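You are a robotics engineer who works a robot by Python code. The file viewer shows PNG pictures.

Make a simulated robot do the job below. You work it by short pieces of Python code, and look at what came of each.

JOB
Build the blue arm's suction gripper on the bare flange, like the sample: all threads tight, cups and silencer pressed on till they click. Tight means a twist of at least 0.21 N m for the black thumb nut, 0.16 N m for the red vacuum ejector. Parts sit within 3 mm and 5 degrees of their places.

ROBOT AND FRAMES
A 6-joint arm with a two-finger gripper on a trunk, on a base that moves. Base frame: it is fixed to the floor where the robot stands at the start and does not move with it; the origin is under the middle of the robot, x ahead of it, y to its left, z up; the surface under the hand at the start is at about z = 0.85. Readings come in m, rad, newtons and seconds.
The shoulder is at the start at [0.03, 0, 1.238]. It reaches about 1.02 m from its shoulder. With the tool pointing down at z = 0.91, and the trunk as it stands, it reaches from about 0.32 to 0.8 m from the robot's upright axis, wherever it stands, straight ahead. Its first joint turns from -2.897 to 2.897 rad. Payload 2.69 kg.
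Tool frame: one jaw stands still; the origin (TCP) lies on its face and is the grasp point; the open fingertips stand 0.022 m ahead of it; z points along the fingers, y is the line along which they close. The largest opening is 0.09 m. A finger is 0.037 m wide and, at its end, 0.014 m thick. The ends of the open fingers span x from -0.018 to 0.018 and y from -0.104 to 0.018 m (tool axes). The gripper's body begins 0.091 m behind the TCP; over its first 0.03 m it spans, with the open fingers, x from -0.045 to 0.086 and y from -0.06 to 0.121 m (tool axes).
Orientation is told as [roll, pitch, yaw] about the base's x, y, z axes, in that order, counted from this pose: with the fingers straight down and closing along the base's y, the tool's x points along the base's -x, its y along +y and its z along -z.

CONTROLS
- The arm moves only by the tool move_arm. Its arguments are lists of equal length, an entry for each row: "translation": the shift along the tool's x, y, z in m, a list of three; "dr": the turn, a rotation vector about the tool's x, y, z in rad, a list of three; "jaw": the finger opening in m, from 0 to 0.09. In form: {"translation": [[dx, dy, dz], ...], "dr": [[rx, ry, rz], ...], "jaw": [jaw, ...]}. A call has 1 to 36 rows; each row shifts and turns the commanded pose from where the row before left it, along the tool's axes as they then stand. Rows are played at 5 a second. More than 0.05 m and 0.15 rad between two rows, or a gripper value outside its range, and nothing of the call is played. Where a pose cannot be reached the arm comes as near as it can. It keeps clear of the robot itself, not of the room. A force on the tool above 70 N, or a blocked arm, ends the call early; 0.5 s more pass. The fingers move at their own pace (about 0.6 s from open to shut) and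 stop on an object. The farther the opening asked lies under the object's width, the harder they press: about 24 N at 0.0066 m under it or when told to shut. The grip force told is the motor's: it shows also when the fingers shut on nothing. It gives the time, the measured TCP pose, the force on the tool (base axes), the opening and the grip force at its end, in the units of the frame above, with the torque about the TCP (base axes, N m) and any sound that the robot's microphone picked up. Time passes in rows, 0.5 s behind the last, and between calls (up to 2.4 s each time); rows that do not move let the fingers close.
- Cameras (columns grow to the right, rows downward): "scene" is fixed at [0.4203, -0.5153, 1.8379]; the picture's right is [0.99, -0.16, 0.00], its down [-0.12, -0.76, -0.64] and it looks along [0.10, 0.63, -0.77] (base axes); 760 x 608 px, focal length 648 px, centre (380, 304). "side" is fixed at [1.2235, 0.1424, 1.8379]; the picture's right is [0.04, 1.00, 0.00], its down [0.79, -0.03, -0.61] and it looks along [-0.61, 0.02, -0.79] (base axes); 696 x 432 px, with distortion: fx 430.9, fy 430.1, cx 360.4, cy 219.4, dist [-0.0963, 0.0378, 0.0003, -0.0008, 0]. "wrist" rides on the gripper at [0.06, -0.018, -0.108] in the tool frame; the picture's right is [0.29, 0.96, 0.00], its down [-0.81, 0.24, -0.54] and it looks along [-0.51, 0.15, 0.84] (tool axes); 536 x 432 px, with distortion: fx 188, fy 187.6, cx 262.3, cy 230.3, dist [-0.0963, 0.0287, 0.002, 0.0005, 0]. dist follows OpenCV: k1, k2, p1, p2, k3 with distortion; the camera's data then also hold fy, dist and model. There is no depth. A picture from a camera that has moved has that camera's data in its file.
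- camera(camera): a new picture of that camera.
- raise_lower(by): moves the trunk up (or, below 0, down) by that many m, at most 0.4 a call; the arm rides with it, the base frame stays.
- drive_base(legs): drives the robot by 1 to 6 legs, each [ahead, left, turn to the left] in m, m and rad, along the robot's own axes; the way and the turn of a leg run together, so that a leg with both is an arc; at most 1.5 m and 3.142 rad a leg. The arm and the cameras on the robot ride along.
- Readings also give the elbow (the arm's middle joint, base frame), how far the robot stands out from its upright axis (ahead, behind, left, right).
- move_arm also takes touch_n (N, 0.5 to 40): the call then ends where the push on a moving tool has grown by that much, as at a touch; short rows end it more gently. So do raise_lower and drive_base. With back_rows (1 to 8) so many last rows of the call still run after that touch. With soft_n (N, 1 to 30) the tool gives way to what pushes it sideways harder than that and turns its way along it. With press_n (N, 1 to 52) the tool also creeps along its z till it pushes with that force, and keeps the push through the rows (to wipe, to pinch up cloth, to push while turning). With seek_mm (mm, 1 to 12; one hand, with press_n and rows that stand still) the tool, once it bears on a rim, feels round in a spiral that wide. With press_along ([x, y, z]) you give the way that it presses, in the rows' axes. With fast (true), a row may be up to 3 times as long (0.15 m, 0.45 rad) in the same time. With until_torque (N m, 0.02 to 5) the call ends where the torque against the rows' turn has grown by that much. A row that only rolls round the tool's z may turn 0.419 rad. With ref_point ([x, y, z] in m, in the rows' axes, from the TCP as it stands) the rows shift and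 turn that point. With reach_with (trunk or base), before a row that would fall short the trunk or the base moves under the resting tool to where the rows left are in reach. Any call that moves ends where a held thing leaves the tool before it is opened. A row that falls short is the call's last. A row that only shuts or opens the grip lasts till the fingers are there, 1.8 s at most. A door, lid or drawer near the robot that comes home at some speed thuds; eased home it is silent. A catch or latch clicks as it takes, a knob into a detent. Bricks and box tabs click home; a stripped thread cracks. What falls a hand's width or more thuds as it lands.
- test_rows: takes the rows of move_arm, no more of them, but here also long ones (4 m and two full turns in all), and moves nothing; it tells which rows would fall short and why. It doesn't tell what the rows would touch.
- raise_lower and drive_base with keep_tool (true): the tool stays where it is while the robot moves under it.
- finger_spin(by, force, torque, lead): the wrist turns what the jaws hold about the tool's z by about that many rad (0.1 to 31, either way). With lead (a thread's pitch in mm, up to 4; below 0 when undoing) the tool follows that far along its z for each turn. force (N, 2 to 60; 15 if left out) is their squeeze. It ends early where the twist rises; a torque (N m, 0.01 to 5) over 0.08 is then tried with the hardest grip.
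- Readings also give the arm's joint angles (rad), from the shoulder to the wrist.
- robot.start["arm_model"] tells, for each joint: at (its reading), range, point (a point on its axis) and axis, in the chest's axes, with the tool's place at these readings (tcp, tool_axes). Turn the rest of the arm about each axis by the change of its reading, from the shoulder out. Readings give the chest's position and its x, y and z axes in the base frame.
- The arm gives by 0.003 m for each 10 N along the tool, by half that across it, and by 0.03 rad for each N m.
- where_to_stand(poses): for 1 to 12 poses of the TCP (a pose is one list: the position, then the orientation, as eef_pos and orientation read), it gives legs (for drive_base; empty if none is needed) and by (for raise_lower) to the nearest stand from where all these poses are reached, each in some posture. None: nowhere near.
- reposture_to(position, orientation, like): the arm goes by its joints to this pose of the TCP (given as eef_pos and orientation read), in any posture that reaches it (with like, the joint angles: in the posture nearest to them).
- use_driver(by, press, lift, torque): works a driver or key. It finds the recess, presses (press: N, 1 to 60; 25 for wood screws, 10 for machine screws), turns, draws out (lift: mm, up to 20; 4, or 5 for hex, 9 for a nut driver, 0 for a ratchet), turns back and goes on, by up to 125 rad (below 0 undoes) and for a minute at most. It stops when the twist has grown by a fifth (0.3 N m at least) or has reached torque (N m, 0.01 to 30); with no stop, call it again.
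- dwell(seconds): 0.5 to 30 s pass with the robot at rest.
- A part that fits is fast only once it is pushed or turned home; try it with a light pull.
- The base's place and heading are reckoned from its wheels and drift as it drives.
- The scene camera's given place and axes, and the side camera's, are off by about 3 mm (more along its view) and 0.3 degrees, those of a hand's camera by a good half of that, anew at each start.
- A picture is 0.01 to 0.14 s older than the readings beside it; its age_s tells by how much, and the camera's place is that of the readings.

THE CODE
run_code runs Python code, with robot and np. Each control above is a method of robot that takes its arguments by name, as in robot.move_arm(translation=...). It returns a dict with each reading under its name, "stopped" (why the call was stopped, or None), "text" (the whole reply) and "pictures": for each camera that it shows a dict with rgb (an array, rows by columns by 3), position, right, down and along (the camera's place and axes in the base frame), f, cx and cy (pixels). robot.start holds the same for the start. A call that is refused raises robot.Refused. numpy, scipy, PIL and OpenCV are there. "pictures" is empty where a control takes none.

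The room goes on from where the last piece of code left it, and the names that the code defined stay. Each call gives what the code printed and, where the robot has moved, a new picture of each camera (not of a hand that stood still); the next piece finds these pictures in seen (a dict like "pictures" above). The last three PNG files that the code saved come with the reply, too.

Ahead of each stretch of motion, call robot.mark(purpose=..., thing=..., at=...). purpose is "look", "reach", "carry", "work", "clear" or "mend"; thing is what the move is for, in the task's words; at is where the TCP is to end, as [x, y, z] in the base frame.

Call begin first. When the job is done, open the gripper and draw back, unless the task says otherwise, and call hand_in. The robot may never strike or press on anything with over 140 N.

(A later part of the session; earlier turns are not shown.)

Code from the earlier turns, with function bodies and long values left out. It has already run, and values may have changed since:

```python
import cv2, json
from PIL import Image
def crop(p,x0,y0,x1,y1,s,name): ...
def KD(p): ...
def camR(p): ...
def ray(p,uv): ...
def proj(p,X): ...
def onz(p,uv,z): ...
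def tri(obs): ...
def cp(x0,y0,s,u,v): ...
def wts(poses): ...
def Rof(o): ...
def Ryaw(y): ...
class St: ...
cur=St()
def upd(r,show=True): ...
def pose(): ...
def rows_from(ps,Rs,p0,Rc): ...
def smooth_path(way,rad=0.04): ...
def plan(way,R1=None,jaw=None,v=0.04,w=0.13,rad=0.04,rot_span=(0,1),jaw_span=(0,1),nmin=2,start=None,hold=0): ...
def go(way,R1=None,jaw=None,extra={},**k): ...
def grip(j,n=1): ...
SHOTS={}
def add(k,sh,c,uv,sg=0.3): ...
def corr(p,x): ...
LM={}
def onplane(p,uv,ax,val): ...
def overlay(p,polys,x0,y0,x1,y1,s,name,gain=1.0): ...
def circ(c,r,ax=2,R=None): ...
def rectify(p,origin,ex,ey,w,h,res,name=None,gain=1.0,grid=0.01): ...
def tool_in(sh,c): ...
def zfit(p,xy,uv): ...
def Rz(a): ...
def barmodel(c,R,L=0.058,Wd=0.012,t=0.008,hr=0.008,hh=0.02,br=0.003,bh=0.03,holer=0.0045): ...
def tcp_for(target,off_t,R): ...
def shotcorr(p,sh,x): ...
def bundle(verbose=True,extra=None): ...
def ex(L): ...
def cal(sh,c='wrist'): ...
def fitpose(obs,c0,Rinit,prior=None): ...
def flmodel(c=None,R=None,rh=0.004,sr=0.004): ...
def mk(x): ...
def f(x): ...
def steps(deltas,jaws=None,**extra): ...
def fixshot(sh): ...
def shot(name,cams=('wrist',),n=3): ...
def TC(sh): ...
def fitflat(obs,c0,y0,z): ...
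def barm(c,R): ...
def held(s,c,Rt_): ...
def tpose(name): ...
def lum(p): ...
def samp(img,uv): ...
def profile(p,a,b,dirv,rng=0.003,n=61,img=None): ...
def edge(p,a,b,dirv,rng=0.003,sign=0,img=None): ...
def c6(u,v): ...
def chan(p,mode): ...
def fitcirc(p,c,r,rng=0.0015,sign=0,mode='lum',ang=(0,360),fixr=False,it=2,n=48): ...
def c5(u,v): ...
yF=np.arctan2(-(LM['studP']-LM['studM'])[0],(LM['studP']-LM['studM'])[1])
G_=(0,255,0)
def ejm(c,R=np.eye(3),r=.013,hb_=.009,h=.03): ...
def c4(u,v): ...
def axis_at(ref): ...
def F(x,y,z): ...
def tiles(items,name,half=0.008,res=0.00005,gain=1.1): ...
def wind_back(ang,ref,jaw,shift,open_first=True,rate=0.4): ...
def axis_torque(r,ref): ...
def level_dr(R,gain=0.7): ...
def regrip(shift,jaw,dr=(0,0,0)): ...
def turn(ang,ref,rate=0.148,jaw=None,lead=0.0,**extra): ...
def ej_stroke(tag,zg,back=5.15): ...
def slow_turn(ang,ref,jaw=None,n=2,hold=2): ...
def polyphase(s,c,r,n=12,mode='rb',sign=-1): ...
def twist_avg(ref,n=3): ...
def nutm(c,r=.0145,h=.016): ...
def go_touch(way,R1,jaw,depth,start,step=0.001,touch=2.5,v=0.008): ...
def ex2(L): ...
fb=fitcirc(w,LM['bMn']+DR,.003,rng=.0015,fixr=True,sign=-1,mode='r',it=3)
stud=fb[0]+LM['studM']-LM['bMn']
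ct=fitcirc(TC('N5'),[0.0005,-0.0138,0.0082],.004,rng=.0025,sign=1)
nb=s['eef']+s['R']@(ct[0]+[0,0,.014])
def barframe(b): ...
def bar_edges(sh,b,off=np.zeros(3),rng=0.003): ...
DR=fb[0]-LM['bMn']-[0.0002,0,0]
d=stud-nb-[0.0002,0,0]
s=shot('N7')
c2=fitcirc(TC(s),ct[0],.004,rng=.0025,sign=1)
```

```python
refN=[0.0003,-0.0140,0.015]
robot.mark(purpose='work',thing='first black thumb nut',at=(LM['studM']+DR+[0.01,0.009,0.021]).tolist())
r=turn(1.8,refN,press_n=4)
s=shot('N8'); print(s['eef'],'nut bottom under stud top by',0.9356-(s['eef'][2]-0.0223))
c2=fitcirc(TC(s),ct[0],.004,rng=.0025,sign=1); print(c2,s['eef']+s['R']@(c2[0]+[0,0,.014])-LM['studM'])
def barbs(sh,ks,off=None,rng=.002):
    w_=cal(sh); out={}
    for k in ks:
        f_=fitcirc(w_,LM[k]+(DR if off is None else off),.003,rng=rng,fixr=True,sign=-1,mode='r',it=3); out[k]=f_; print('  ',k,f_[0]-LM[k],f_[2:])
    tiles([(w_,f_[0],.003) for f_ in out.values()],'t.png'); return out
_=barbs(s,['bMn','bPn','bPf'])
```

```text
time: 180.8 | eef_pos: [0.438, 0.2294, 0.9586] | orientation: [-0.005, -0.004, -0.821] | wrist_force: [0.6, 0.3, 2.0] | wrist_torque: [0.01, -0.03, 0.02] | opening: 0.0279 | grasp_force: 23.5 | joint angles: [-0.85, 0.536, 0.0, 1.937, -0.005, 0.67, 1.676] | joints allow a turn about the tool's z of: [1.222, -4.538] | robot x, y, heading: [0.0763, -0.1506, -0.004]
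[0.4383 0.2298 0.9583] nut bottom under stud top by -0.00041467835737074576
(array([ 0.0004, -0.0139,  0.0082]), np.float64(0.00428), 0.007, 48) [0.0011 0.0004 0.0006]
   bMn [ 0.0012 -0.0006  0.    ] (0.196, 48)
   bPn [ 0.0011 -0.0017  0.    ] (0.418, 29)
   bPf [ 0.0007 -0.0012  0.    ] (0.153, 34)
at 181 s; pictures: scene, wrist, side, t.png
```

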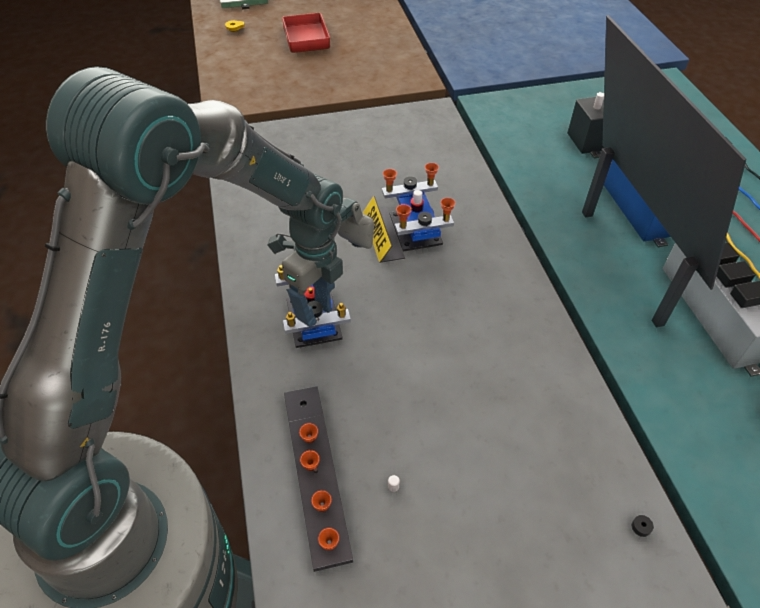

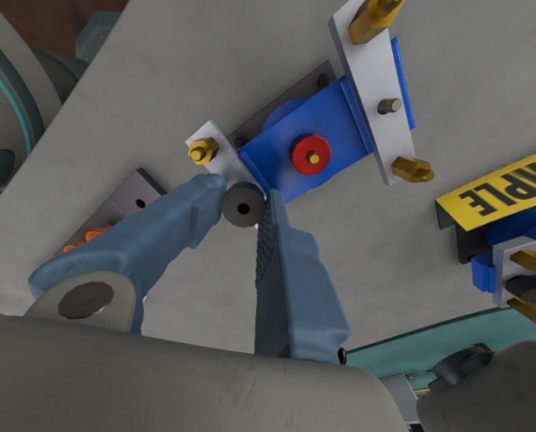

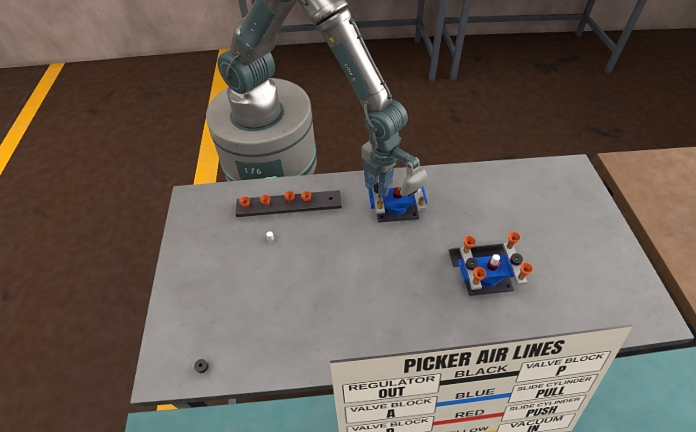

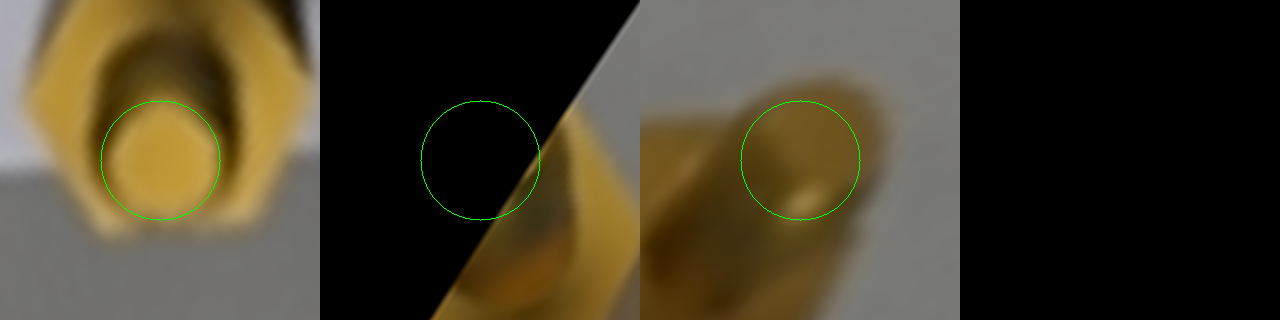

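```python
w=cal('N8')
a=fitcirc(w,[*(LM['hole']+DR)[:2],0.9305],.0135,rng=.003,sign=-1,mode='rb'); b=fitcirc(w,LM['ejb']+DR+[0,.001,0],.003,rng=.0015,sign=-1,mode='lum',fixr=True); c=fitcirc(w,LM['studP']+DR+[0,.001,0],.0031,rng=.0015,fixr=True)
print(a[0]-LM['hole'],a[1:],b[0]-LM['ejb'],b[2:],c[0]-LM['studP'],c[2:])
cM,RM=barframe('M'); B=lambda x,y:cM+RM@[x,y,0]
print('end',edge(w,B(-.059,-.002),B(-.059,.01),RM[:,0],sign=1),'inner side',edge(w,B(-.035,.012),B(-.012,.012),RM[:,1],sign=-1))
tiles([(w,b[0],.003),(w,c[0],.0031)],'t.png')
s2=shot('N8s',('scene','side'))
overlay(cal(s2,'scene'),[(circ(LM['studM']+[0,0,z],.0145),G_) for z in(0,.014)]+[(circ(LM['studM']+[0,0,.014],.0043),G_),(circ(LM['bMn'],.003),G_),(circ(LM['bMf'],.003),G_)],280,285,350,335,16,'a.png',1.4)
```

```text
[ 0.0019 -0.0002  0.0189] (np.float64(0.01359), 0.132, 48) [ 0.0023 -0.0002  0.    ] (0.128, 48) [0.002  0.0002 0.    ] (0.213, 45)
end (1.3, 7.36) inner side (0.92, 3.36)
at 181 s; pictures: t.png, a.png
```

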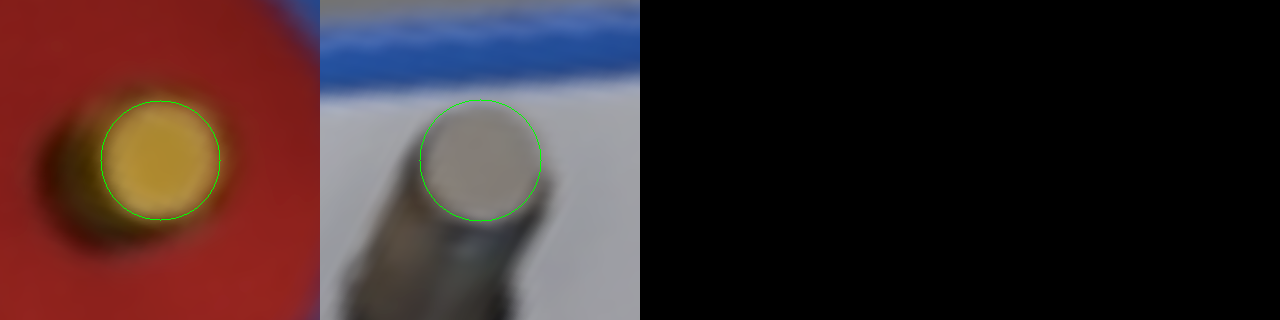

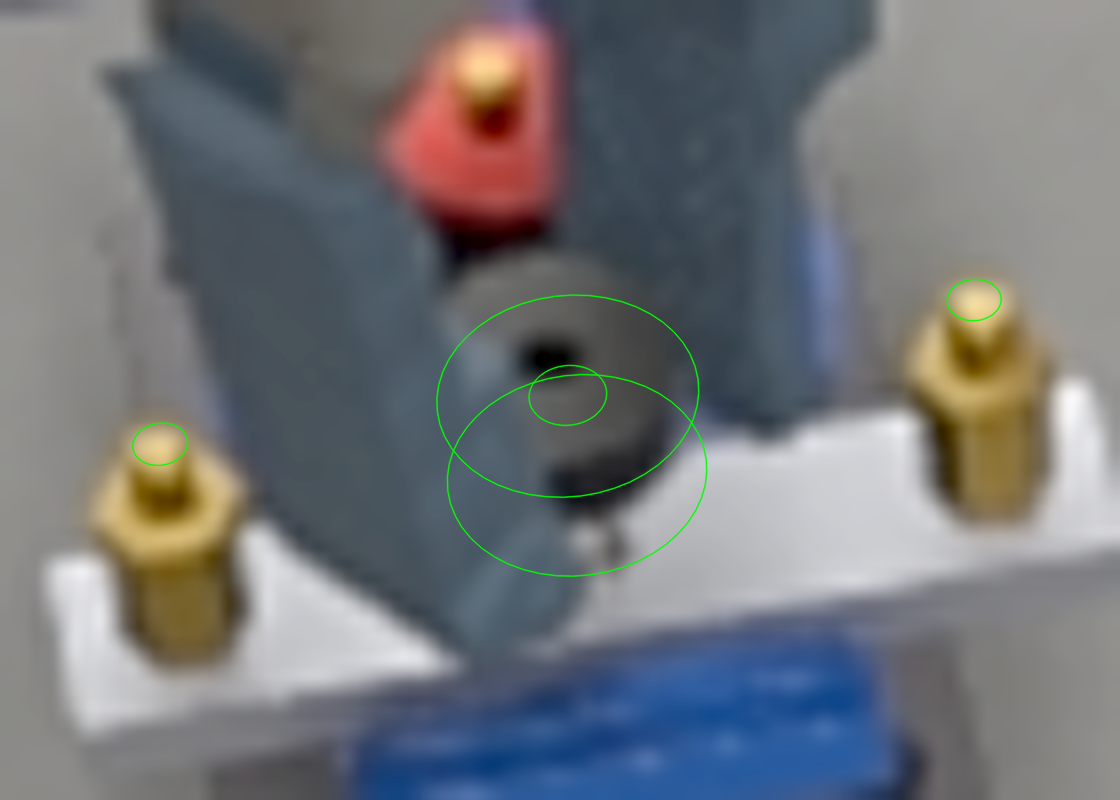

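```python
w2=dict(w); w2['position']=w['position']-np.array([0.0018,-0.0003,0])
X,e=tri([(w2,proj(TC('N8'),c2[0])[0]),(cal(s2,'scene'),cp(280,285,16,551,360))]); print(X-LM['studM'],e, s['R'].T@(X+[0.0018,-0.0003,0]-s['eef']))
def bright(im,lo,hi): return np.clip((im.astype(float)-lo)*255/(hi-lo),0,255).astype(np.uint8)
def up(im,k): return cv2.resize(im,None,fx=k,fy=k,interpolation=cv2.INTER_CUBIC)
ims=[bright(up(SHOTS[k]['wrist']['rgb'][170:240,210:280],7),0,110) for k in('N2','N3','N5','N8')]+[bright(up(SHOTS['N3']['wrist']['rgb'][180:250,82:152],7),0,110),bright(up(SHOTS['N1']['wrist']['rgb'][160:230,205:275],7),0,110)]
Image.fromarray(np.vstack([np.hstack(ims[:3]),np.hstack(ims[3:])])).save('a.png')
crop(s2['scene'],295,285,340,330,22,'b.png')
crop(s2['side'],360,165,410,215,20,'c.png')
```

```text
[-0.0016  0.002   0.0178] [array([0.28, 0.27]), array([-0.13,  0.07])] [ 0.0019 -0.0137  0.0049]
at 181 s; pictures: a.png, b.png, c.png
```

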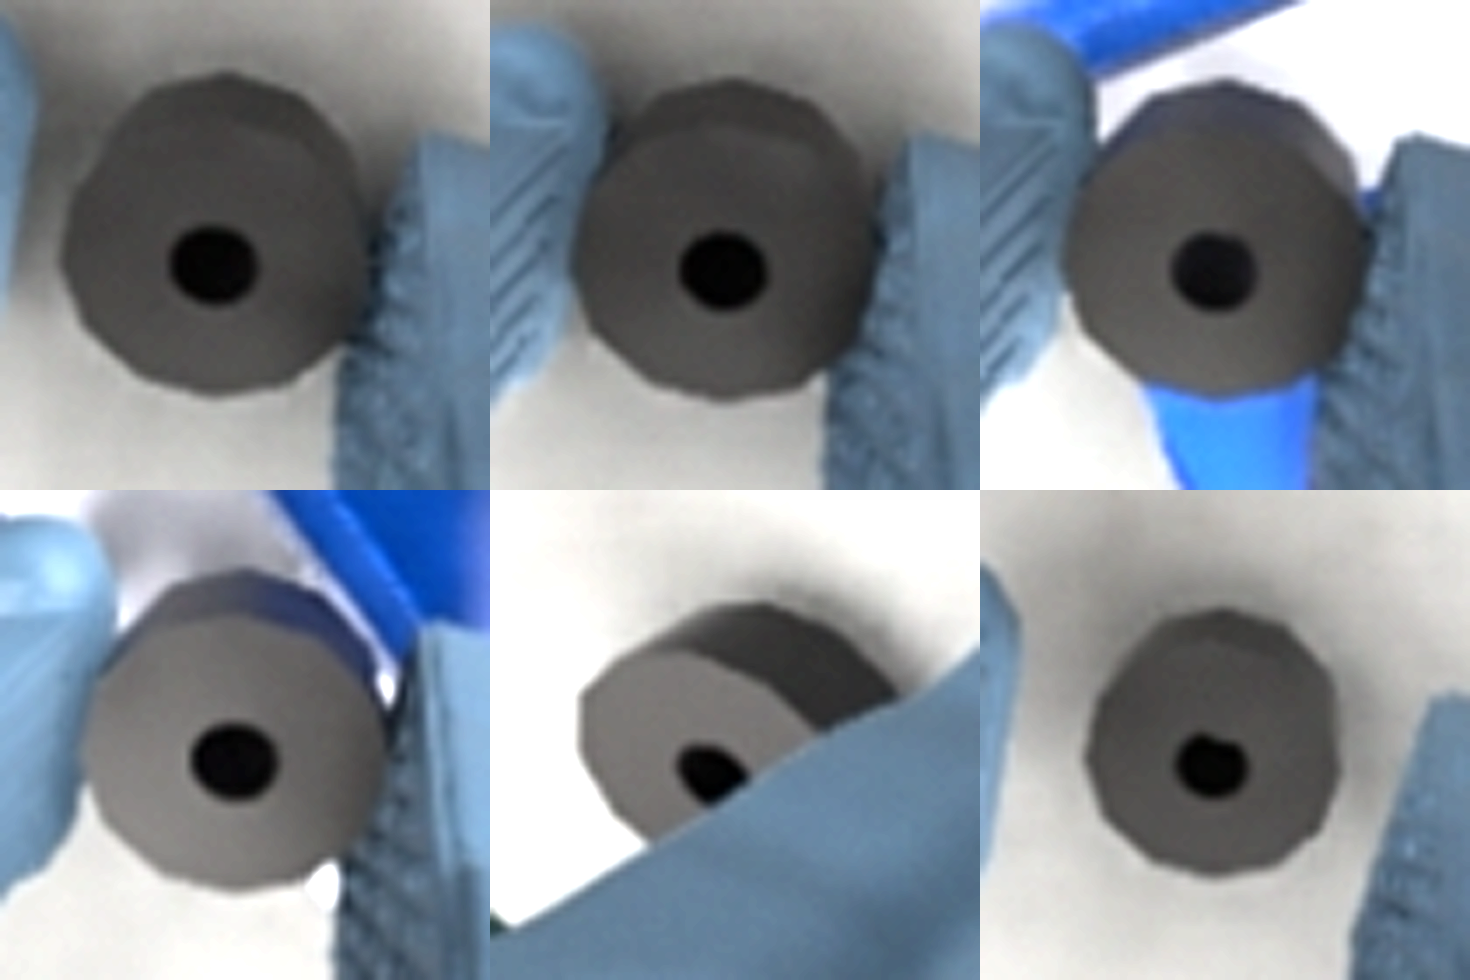

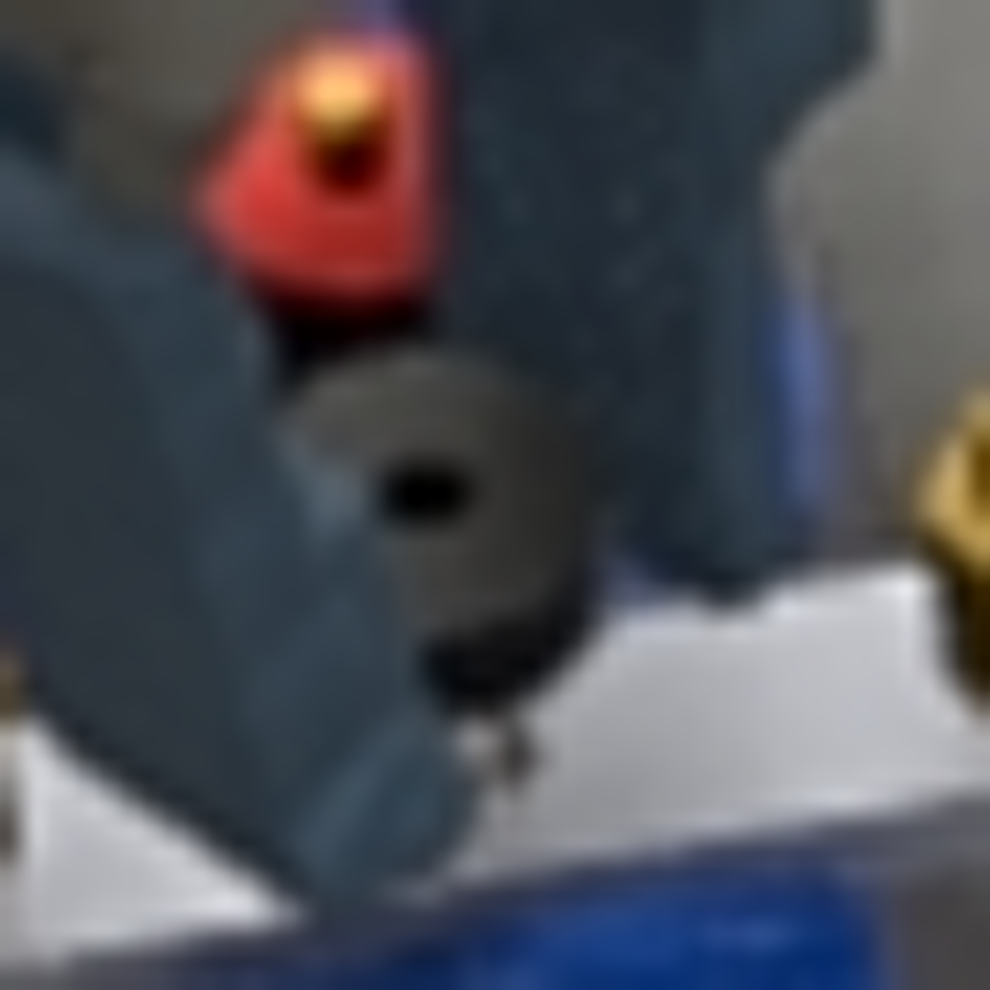

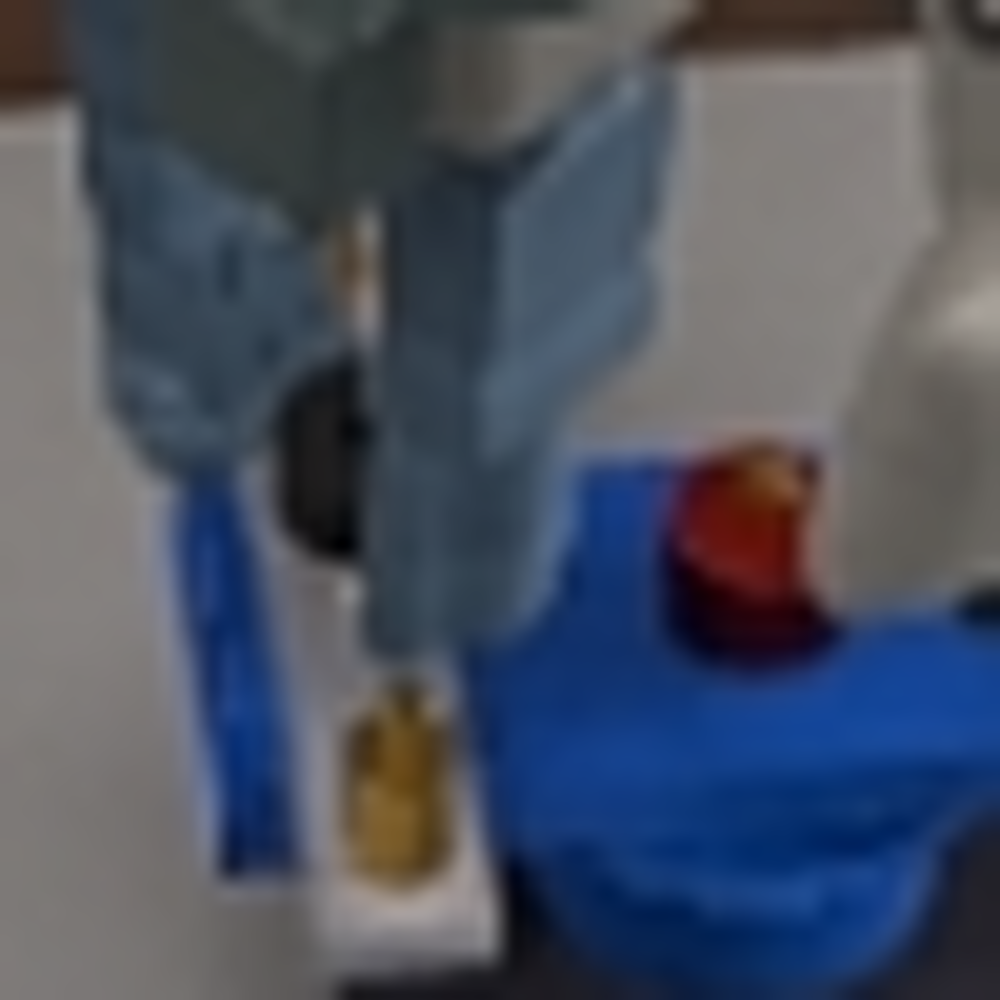

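```python
ct=fitcirc(TC('N8'),[0.0019,-0.0139,0.0053],.004,rng=.0025,sign=1); nb=s['eef']+s['R']@(ct[0]+[0,0,.017])
DR=np.array([0.0018,-0.0004,0]); d=LM['studM']+DR-nb; d[2]=0; print(ct,d)
robot.mark(purpose='work',thing='first black thumb nut',at=(s['eef']+d-[0,0,0.005]).tolist())
r=steps([d*0.3,d*0.3,d*0.2,d*0.2]+[[0,0,0]]*6,press_n=3.5)
s=shot('N9',('wrist','scene')); print(s['eef'],'nut bottom under stud top by',0.9356-(s['eef'][2]-0.0223))
c2=fitcirc(TC(s),ct[0],.004,rng=.0025,sign=1); print(c2,s['eef']+s['R']@(c2[0]+[0,0,.017])-LM['studM'])
w=cal(s); a=fitcirc(w,[*(LM['hole']+DR)[:2],0.9305],.0135,rng=.003,sign=-1,mode='rb'); print(a[0]-LM['hole']); _=barbs(s,['bMn'])
crop(s['scene'],295,285,340,330,22,'b.png')
```

```text
(array([ 0.0018, -0.0139,  0.0053]), np.float64(0.00417), 0.009, 48) [ 0.0017 -0.0018  0.    ]
time: 183.2 | eef_pos: [0.4397, 0.2272, 0.9495] | orientation: [-0.005, -0.002, -0.82] | wrist_force: [0.0, -2.2, -0.2] | mean force: [0.5, -1.0, 0.03] | wrist_torque: [-0.04, 0.02, 0.02] | opening: 0.0279 | grasp_force: 24.0 | joint angles: [-0.846, 0.552, 0.0, 1.941, -0.007, 0.653, 1.67] | joints allow a turn about the tool's z of: [1.222, -4.538] | robot x, y, heading: [0.0763, -0.1506, -0.004]
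[0.4391 0.2275 0.9496] nut bottom under stud top by 0.008323157369129142
(array([ 0.0018, -0.014 ,  0.0053]), np.float64(0.00417), 0.012, 48) [ 0.0009 -0.0009 -0.0083]
[ 0.0008 -0.0006  0.0189]
   bMn [ 0.0007 -0.0007  0.    ] (0.179, 48)
at 183 s; pictures: scene, wrist, side, t.png, b.png
```

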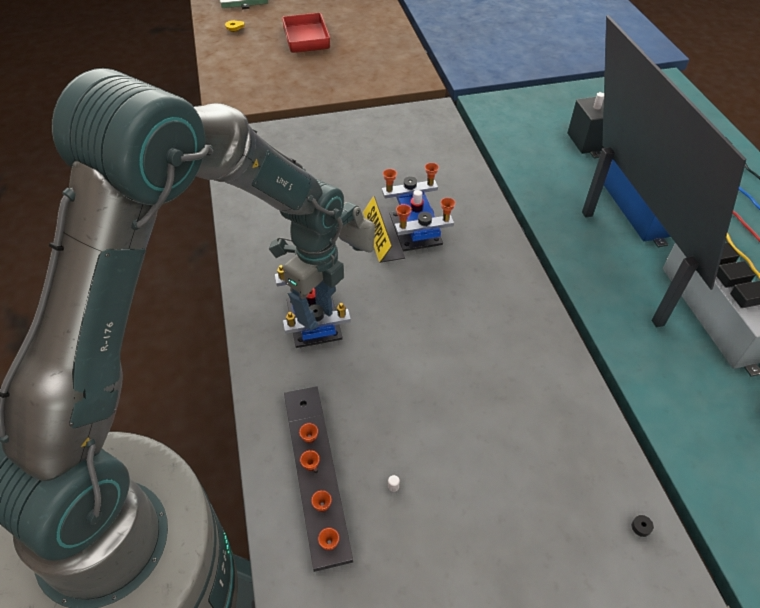

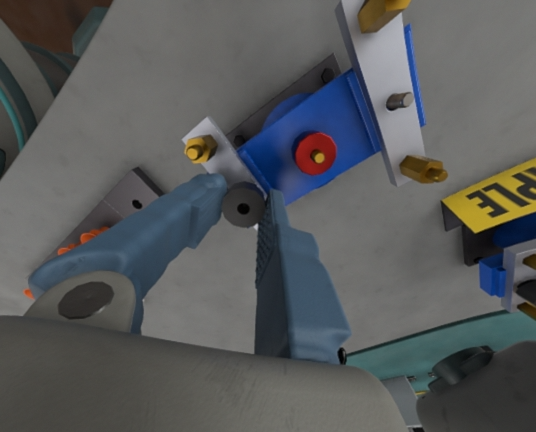

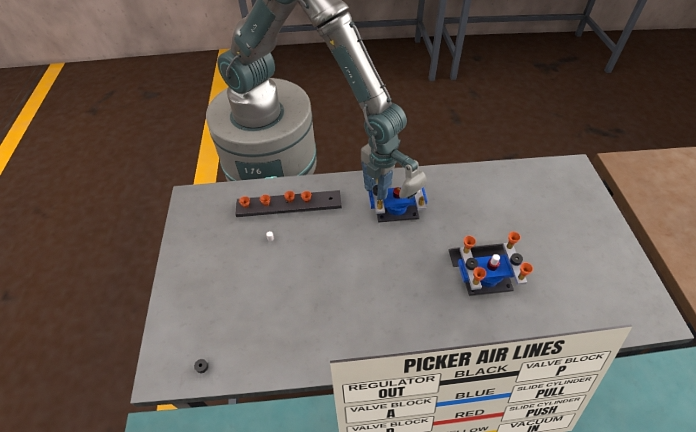

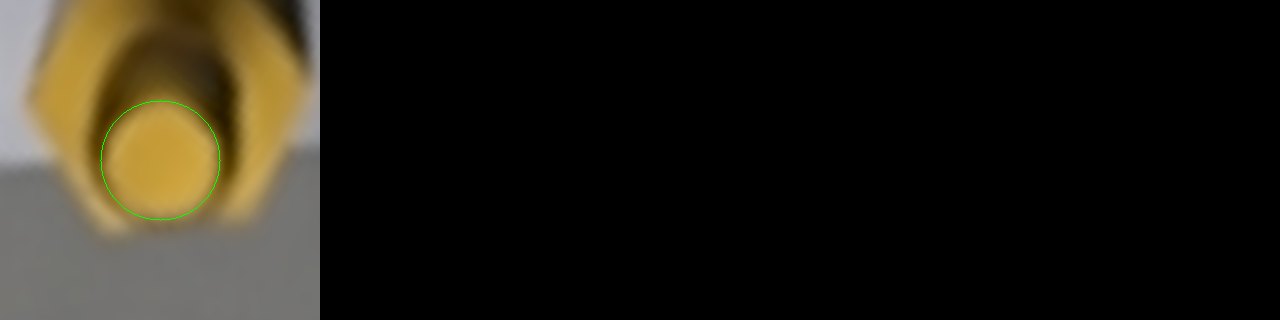

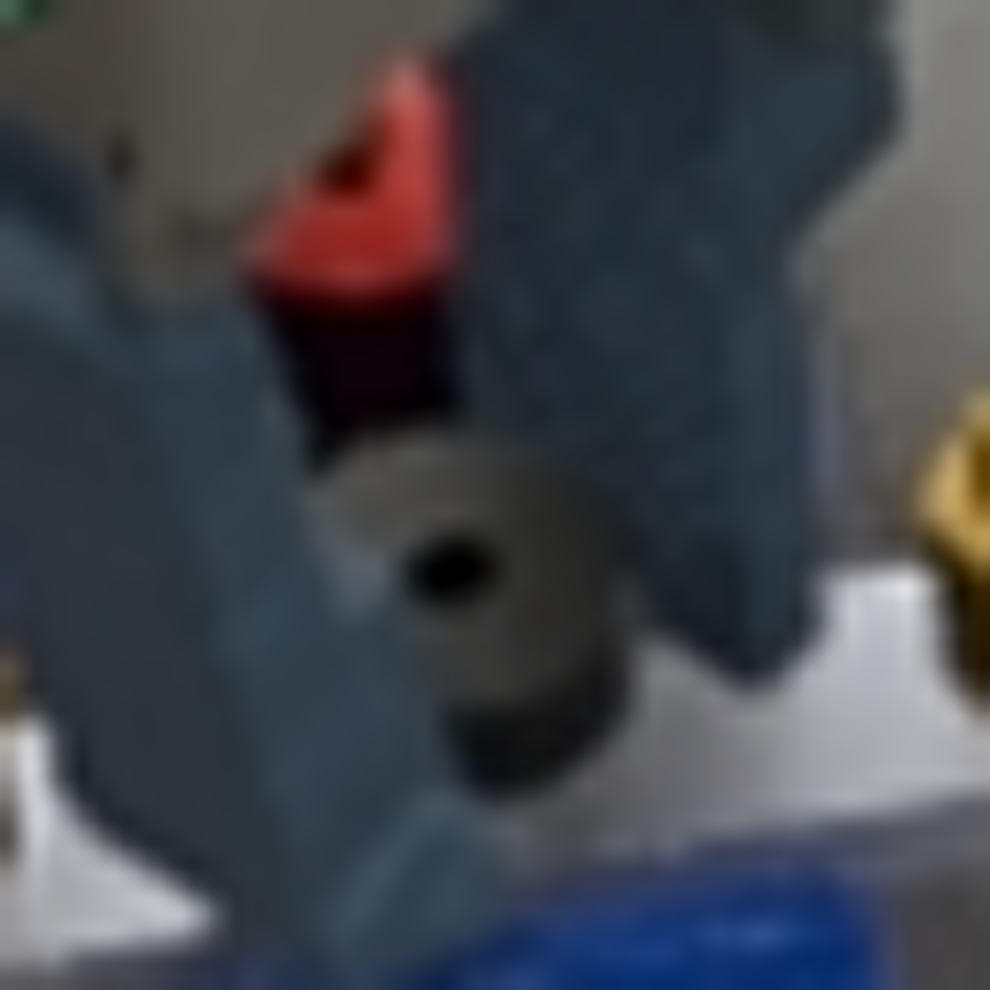

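```python
DR=np.array([0.0013,-0.0006,0])
def locate(s,stud,barb,ztop,kb=None):
    w_=cal(s); fb=fitcirc(w_,LM[barb]+DR,.003,rng=.002,fixr=True,sign=-1,mode='r',it=3); off=fb[0]-LM[barb]
    b=barb[1]; e=bar_edges(s,b,off,rng=.0015); Rb=barframe(b)[1]
    off2=off+Rb@np.array([e['end'][0]+0.08,(e['side1'][0]+e['side2'][0])/2+0.18,0])/1000
    off=(off+off2)/2
    ax=LM[stud]+off; ax[2]=ztop
    h=fitcirc(w_,ax,.0042,rng=.002,sign=1,fixr=True,it=3)
    o,d=ray(w_,proj(w_,h[0])[0]); k=((ax-o)[:2]@d[:2])/(d[:2]@d[:2]); top=o+k*d
    print('  off',off*1000,'(edges-barb',(off2-off)[:2]*2000,') nut top',top[2].round(4),'miss',(top-ax)[:2]*1000,h[2:])
    return s['R'].T@(top-s['eef']),top[2]
RN=0.0142; refN=[0,-RN,0.015]
def nut_stroke(tag,stud,barb,ztop,jaw=0.0252,press=None,yaw0=None,tq=0.13):
    p,R=pose(); yaw=cur.r['orientation'][2]; yaw0=yF+0.9 if yaw0 is None else yaw0
    zg=max(ztop+0.0068,0.9458)
    r=wind_back(yaw0-yaw,[0,-0.0167,0.015],0.0335,[0,0.0025,np.clip(p[2]-zg,-.002,.001)*0.7])
    s=shot(tag+'a'); ct,zt=locate(s,stud,barb,ztop)
    zg=max(zt+0.0068,0.9458)
    sh=np.array([ct[0]*0.8,ct[1]+RN+0.0002,np.clip(s['eef'][2]-zg,-.002,.003)*0.8]); print('  nut in tool',ct,'shift',sh); assert np.abs(sh).max()<0.005
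    r=regrip(sh,jaw)
    kw=dict(press_n=press) if press else dict(lead=0.002)
    r=turn(1.8,refN,until_torque=tq,**kw)
    print('  twist',round(axis_torque(r,refN),3))
    return r,zt
robot.mark(purpose='work',thing='first black thumb nut',at=(LM['studM']+DR+[0.01,0.009,0.0105]).tolist())
r,zt=nut_stroke('N10','studM','bMn',0.9443,press=2.5)
```

```text
time: 185.9 | eef_pos: [0.4155, 0.2274, 0.9499] | orientation: [0.002, 0.0, 0.978] | wrist_force: [-0.5, 2.4, -0.4] | wrist_torque: [0.06, 0.05, 0.02] | opening: 0.0334 | grasp_force: 0.0 | joint angles: [-0.878, 0.518, 0.0, 2.0, 0.007, 0.62, -0.106] | joints allow a turn about the tool's z of: [2.967, -2.793] | robot x, y, heading: [0.0763, -0.1506, -0.004]
  off [ 2.0069 -0.7524  0.    ] (edges-barb [-0.103  0.474] ) nut top 0.9451 miss [-0.1482  0.09  ] (0.101, 48)
  nut in tool [-0.0009 -0.0149  0.0052] shift [-0.0007 -0.0005 -0.0012]
time: 186.9 | eef_pos: [0.4152, 0.2262, 0.9526] | orientation: [0.005, 0.003, 0.978] | wrist_force: [-3.4, 3.0, -0.2] | wrist_torque: [0.04, 0.07, 0.0] | opening: 0.0289 | grasp_force: 14.0 | joint angles: [-0.876, 0.518, 0.0, 1.997, 0.009, 0.628, -0.11] | joints allow a turn about the tool's z of: [2.967, -2.793] | robot x, y, heading: [0.0762, -0.1506, -0.004]
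time: 190.2 | eef_pos: [0.438, 0.2298, 0.9509] | orientation: [-0.003, 0.007, -0.831] | wrist_force: [-5.0, 7.1, -0.4] | wrist_torque: [0.11, 0.04, -0.1] | opening: 0.0289 | grasp_force: 13.9 | joint angles: [-0.843, 0.548, 0.0, 1.943, 0.014, 0.651, 1.662] | joints allow a turn about the tool's z of: [1.222, -4.538] | robot x, y, heading: [0.0763, -0.1506, -0.004]
  twist 0.023
at 190 s; pictures: scene, wrist, side
```

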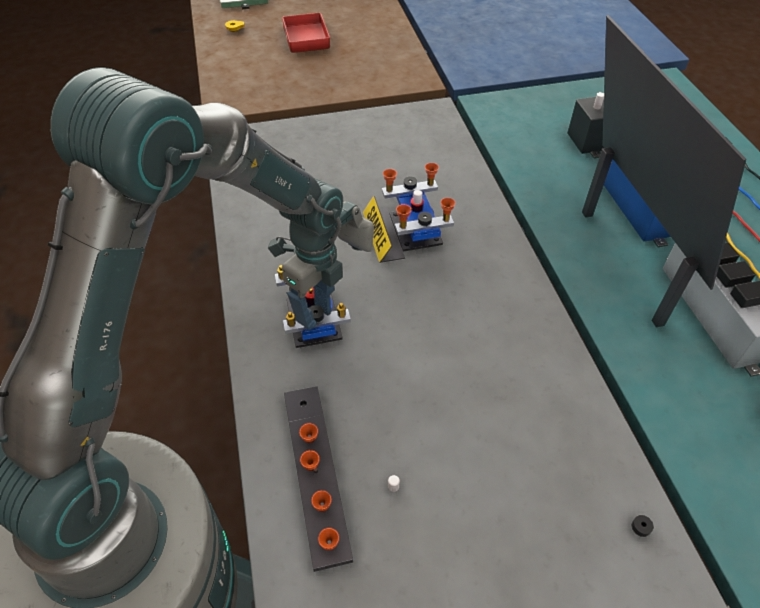

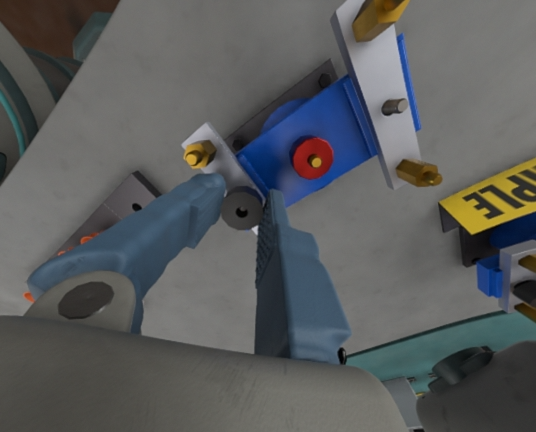

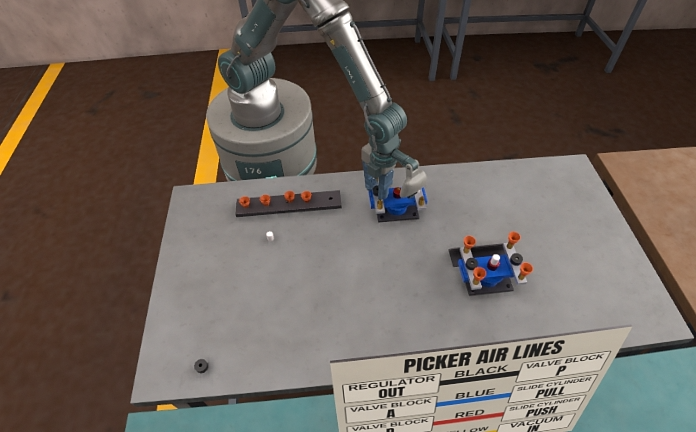

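```python
def nut_stroke(tag,stud,barb,ztop,jaw=0.0255,press=None,yaw0=None,tq=0.14,ang=1.8):
    s=shot(tag+'z'); p,R=s['eef'],s['R']; yaw=s['ori'][2]; yaw0=yF+0.9 if yaw0 is None else yaw0
    c0=fitcirc(TC(s),[0,-RN,p[2]-ztop],.0042,rng=.003,sign=1,fixr=True,it=3)[0]
    f=np.array(cur.r['wrist_force'])*[1,1,0]; df=R.T@f/6700
    zg=max(ztop+0.0066,0.9458)
    sh0=np.array([c0[0]+df[0],c0[1]+0.0169+df[1],np.clip(p[2]-zg,-.002,.001)*0.7]); print('  end of stroke: nut in tool',c0,'shift',sh0); assert np.abs(sh0).max()<0.006
    r=wind_back(yaw0-yaw,[0,-0.0169,0.015],0.034,sh0)
    s=shot(tag+'a'); ct,zt=locate(s,stud,barb,ztop)
    zg=max(zt+0.0066,0.9458)
    sh=np.array([ct[0]*0.6,(ct[1]+0.0169)*0.7-0.0025,np.clip(s['eef'][2]-zg,-.002,.003)*0.7]); print('  nut in tool',ct,'shift',sh); assert np.abs(sh).max()<0.005
    r=regrip(sh,jaw)
    kw=dict(press_n=press) if press else dict(lead=0.002)
    if tq: kw['until_torque']=tq
    r=turn(ang,refN,**kw)
    print('  twist',round(axis_torque(r,refN),3))
    return r,zt
r,zt=nut_stroke('N11','studM','bMn',zt-0.0006)
if r['stopped'] is None: r,zt=nut_stroke('N12','studM','bMn',zt-0.0006)
```

```text
end of stroke: nut in tool [-0.0015 -0.0144  0.0063] shift [-0.0002  0.0026 -0.0002]
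time: 193.3 | eef_pos: [0.4148, 0.229, 0.9499] | orientation: [-0.004, 0.004, 0.981] | wrist_force: [-0.7, 0.2, 0.0] | wrist_torque: [0.02, 0.02, 0.02] | opening: 0.0342 | grasp_force: 0.1 | joint angles: [-0.885, 0.522, 0.0, 1.995, -0.007, 0.625, -0.093] | joints allow a turn about the tool's z of: [2.967, -2.793] | robot x, y, heading: [0.0763, -0.1506, -0.004]
  off [1.0148 0.3167 0.    ] (edges-barb [-0.0166  0.2394] ) nut top 0.9448 miss [-0.0224  0.0138] (0.1, 48)
  nut in tool [-0.0002 -0.0148  0.0055] shift [-0.0001 -0.001  -0.0008]
time: 194.1 | eef_pos: [0.4146, 0.2289, 0.9508] | orientation: [-0.002, 0.005, 0.979] | wrist_force: [0.2, -0.2, 0.8] | wrist_torque: [0.06, 0.04, -0.03] | opening: 0.0286 | grasp_force: 11.5 | joint angles: [-0.883, 0.524, 0.0, 1.99, -0.003, 0.632, -0.094] | joints allow a turn about the tool's z of: [2.967, -2.793] | robot x, y, heading: [0.0763, -0.1506, -0.004]
time: 199.7 | eef_pos: [0.4386, 0.2299, 0.95] | orientation: [-0.001, 0.0, -0.817] | wrist_force: [4.2, -2.2, 0.2] | wrist_torque: [0.07, -0.03, 0.05] | opening: 0.0286 | grasp_force: 11.1 | joint angles: [-0.85, 0.548, 0.0, 1.944, -0.002, 0.649, 1.669] | joints allow a turn about the tool's z of: [1.222, -4.538] | robot x, y, heading: [0.0763, -0.1506, -0.004]
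  twist -0.014
  end of stroke: nut in tool [ 0.0001 -0.0144  0.0062] shift [-0.0006  0.0028 -0.0003]
time: 203.2 | eef_pos: [0.4134, 0.2286, 0.9503] | orientation: [-0.003, 0.002, 0.975] | wrist_force: [0.3, -0.3, -0.4] | wrist_torque: [0.01, 0.03, 0.02] | opening: 0.0336 | grasp_force: 0.1 | joint angles: [-0.885, 0.52, 0.0, 1.998, -0.005, 0.623, -0.086] | joints allow a turn about the tool's z of: [2.967, -2.793] | robot x, y, heading: [0.0763, -0.1506, -0.004]
  off [ 1.3728 -1.2797  0.    ] (edges-barb [-0.2826  0.3162] ) nut top 0.9445 miss [-0.3318  0.2184] (0.104, 48)
  nut in tool [-0.0008 -0.0163  0.0059] shift [-0.0005 -0.0021 -0.0005]
time: 203.8 | eef_pos: [0.4145, 0.2277, 0.9521] | orientation: [0.0, 0.004, 0.974] | wrist_force: [-1.1, 0.5, 0.5] | wrist_torque: [0.03, 0.1, 0.0] | opening: 0.0292 | grasp_force: 8.3 | joint angles: [-0.881, 0.52, 0.0, 1.993, -0.002, 0.632, -0.093] | joints allow a turn about the tool's z of: [2.967, -2.793] | robot x, y, heading: [0.0763, -0.1506, -0.004]
time: 207.0 | eef_pos: [0.4379, 0.2283, 0.9511] | orientation: [-0.003, 0.003, -0.83] | wrist_force: [1.2, -2.8, 1.5] | wrist_torque: [0.03, -0.01, 0.04] | opening: 0.029 | grasp_force: 11.5 | joint angles: [-0.848, 0.548, 0.0, 1.941, 0.002, 0.654, 1.674] | joints allow a turn about the tool's z of: [1.222, -4.538] | robot x, y, heading: [0.0763, -0.1506, -0.004]
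  twist -0.001
at 207 s; pictures: scene, wrist, side
```

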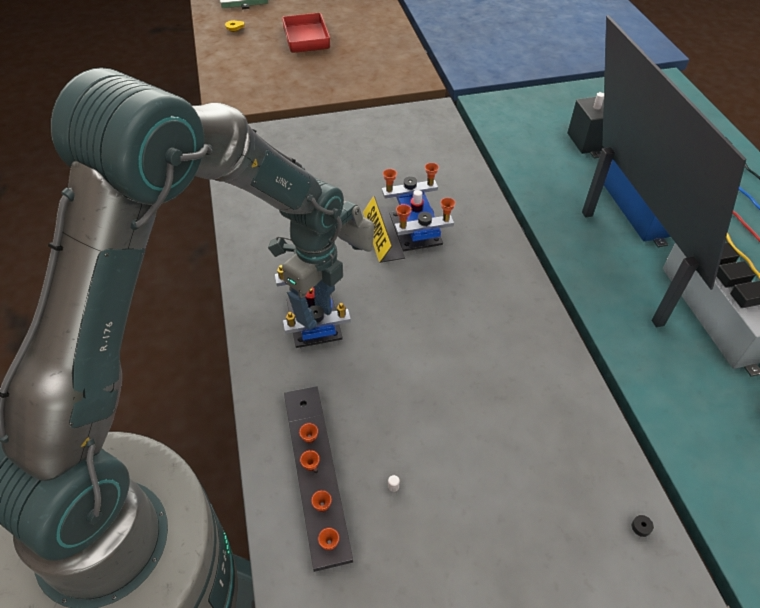

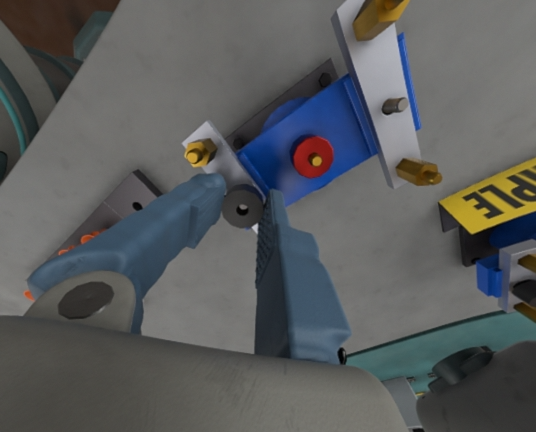

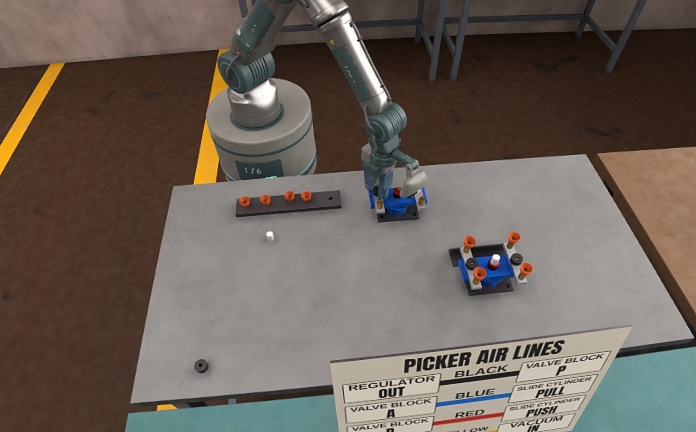

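```python
import io,contextlib
def nut_stroke(tag,stud,barb,ztop,jaw=0.0255,press=None,yaw0=None,tq=0.14,ang=1.8):
    s=shot(tag+'z'); p,R=s['eef'],s['R']; yaw=s['ori'][2]; yaw0=yF+0.9 if yaw0 is None else yaw0
    c0=fitcirc(TC(s),[0,-RN,p[2]-ztop],.0042,rng=.003,sign=1,fixr=True,it=3)[0]
    f=np.array(cur.r['wrist_force'])*[1,1,0]; df=R.T@f/8000
    zg=max(ztop+0.0066,0.9458)
    sh0=np.array([c0[0]+df[0],c0[1]+0.0169+df[1],np.clip(p[2]-zg,-.002,.001)*0.7]); assert np.abs(sh0).max()<0.006
    with contextlib.redirect_stdout(io.StringIO()):
        r1=wind_back(yaw0-yaw,[0,-0.0169,0.015],0.034,sh0)
        assert r1['stopped'] is None and 'heard' not in r1, r1['text']
        s=shot(tag+'a'); ct,zt=locate(s,stud,barb,ztop)
        zg=max(zt+0.0066,0.9458)
        sh=np.array([ct[0]*0.6,(ct[1]+0.0169)*0.7-0.0025,np.clip(s['eef'][2]-zg,-.002,.003)*0.7]); assert np.abs(sh).max()<0.005 and abs(zt-ztop)<0.0025,(sh,zt)
        r2=regrip(sh,jaw)
        kw=dict(press_n=press) if press else dict(lead=0.0015)
        if tq: kw['until_torque']=tq
        r=turn(ang,refN,**kw)
    print(tag,'top',round(zt,4),'ct',ct*1000,'F back',r1['wrist_force'],'F grip',r2['wrist_force'],'F end',r['wrist_force'],'z',r['eef_pos'][2],'open',r['opening'],r['grasp_force'],'twist',round(axis_torque(r,refN),3),r.get('heard'),r['stopped'],r['time'])
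    return r,zt
for i in range(13,19):
    r,zt=nut_stroke(f'N{i}','studM','bMn',zt-0.0004)
    if r['stopped'] or 'heard' in r: break
```

```text
N13 top 0.9446 ct [  0.6871 -16.9775   7.3685] F back [0.1, 0.4, 0.4] F grip [0.5, -0.9, 0.0] F end [1.0, 3.1, 0.2] z 0.9488 open 0.0288 11.7 twist 0.043 None None 213.7
N14 top 0.9435 ct [ -0.5428 -16.3774   7.2919] F back [-0.7, 0.3, 0.1] F grip [0.1, -2.6, -0.2] F end [5.0, 0.8, 0.2] z 0.9501 open 0.0282 11.9 twist 0.031 None None 220.5
N15 top 0.9429 ct [  0.3917 -15.919    7.2505] F back [0.7, -0.3, 0.1] F grip [-3.1, 3.9, 1.5] F end [0.9, -2.7, 1.6] z 0.9497 open 0.0294 11.5 twist 0.073 None None 228.1
N16 top 0.9429 ct [ -0.3488 -16.578    6.6407] F back [-0.4, 0.2, -0.1] F grip [-0.5, 0.2, -0.4] F end [-0.4, 0.8, 0.5] z 0.9476 open 0.0284 9.5 twist 0.012 None None 234.8
N17 top 0.9429 ct [ -0.8305 -16.6804   8.0334] F back [0.7, -0.7, 0.5] F grip [0.5, -1.8, 0.0] F end [1.5, 0.5, 1.2] z 0.9485 open 0.0289 11.2 twist 0.001 None None 242.0
N18 top 0.942 ct [ -1.2729 -16.7298   7.2738] F back [-0.5, 0.6, -1.3] F grip [0.9, -1.1, 0.3] F end [3.0, -4.0, -0.8] z 0.948 open 0.0285 11.6 twist -0.011 None None 249.5
at 249 s; pictures: scene, wrist, side
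```

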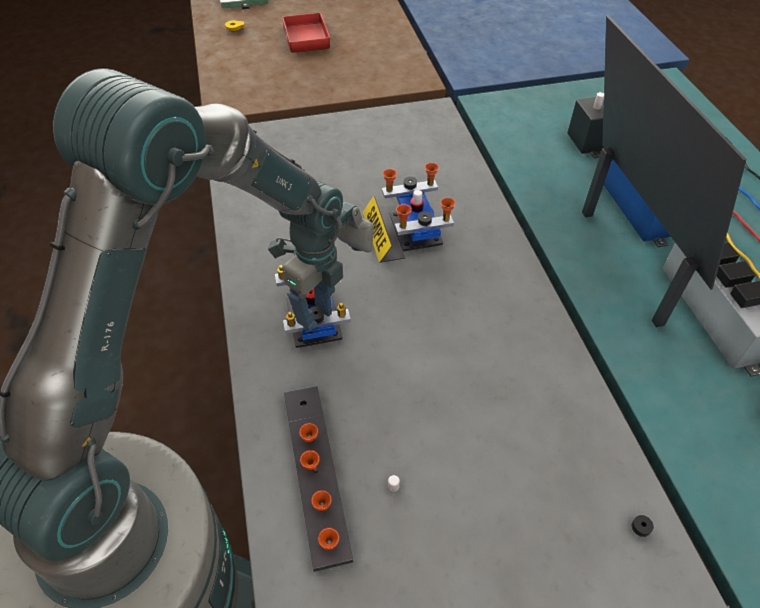

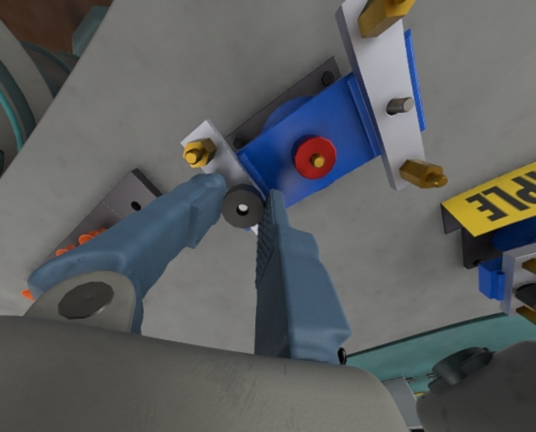

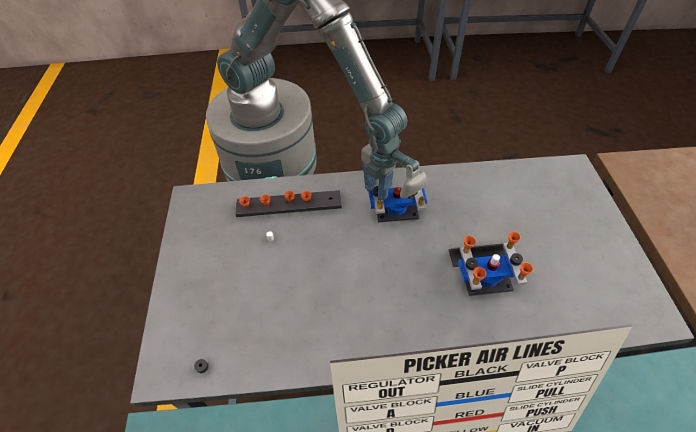

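```python
for i in range(19,30):
    r,zt=nut_stroke(f'N{i}','studM','bMn',zt-0.0004)
    if r['stopped'] or 'heard' in r or axis_torque(r,refN)>0.12: break
print(r['text'])
s=shot('Nend'); crop(s['wrist'],170,110,330,250,7,'a.png')
```

```text
N19 top 0.9418 ct [ -0.4826 -16.6442   7.2348] F back [0.3, -0.1, 0.7] F grip [-1.4, 1.5, 1.2] F end [-1.1, -1.2, 0.3] z 0.947 open 0.0286 10.9 twist 0.058 None None 257.1
N20 top 0.9422 ct [ -0.6394 -16.1708   6.6762] F back [-0.6, -0.5, 0.3] F grip [-3.0, 0.5, -0.4] F end [-1.7, 1.9, -0.2] z 0.9483 open 0.0293 11.8 twist 0.036 None None 263.8
N21 top 0.9409 ct [  0.4692 -16.9766   7.3159] F back [-0.1, 0.7, -0.4] F grip [0.8, -0.1, 0.2] F end [3.1, 1.6, -0.1] z 0.9483 open 0.0284 9.7 twist -0.033 None None 270.2
N22 top 0.9408 ct [  0.0197 -16.5495   6.6297] F back [-0.5, 0.4, 0.0] F grip [-3.5, 0.7, 0.9] F end [0.2, 1.5, 1.7] z 0.947 open 0.0295 12.1 twist 0.024 None None 277.0
N23 top 0.9403 ct [ -0.4059 -16.6224   7.0689] F back [0.1, 0.0, -0.7] F grip [0.6, -1.1, 1.6] F end [-0.1, 0.7, -0.3] z 0.9463 open 0.0285 11.2 twist -0.052 None None 283.7
N24 top 0.9396 ct [ -0.4824 -17.1251   7.5798] F back [0.3, 0.9, -0.1] F grip [-3.5, -0.1, 1.1] F end [-0.1, -0.9, 1.4] z 0.9463 open 0.0284 10.8 twist 0.005 None stopped in row 6: the torque grew by the amount asked; the commanded pose is now the measured one 289.2
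time: 289.2
eef_pos: [0.4239, 0.2338, 0.9463]
orientation: [-0.001, 0.004, 0.303]
wrist_force: [-0.1, -0.9, 1.4]
wrist_torque: [0.06, -0.02, 0.0]
opening: 0.0284
grasp_force: 10.8
joint angles: [-0.874, 0.545, 0.0, 1.963, 0.005, 0.634, 0.565]
elbow: [0.2601, 0.036, 1.4659]
joints allow a turn about the tool's z of: [2.443, -3.491]
trunk travel left (down, up): [-0.208, 0.332]
robot x, y, heading: [0.0763, -0.1506, -0.004]
stands out: [0.413, 0.27, 0.514, 0.27]
chest position: [0.0762, -0.1484, 1.1388]
chest axes: [[1.0, -0.0009, -0.002], [0.0009, 1.0, -0.0018], [0.002, 0.0018, 1.0]]
stopped in row 6: the torque grew by the amount asked; the commanded pose is now the measured one
at 289 s; pictures: scene, wrist, side, a.png
```

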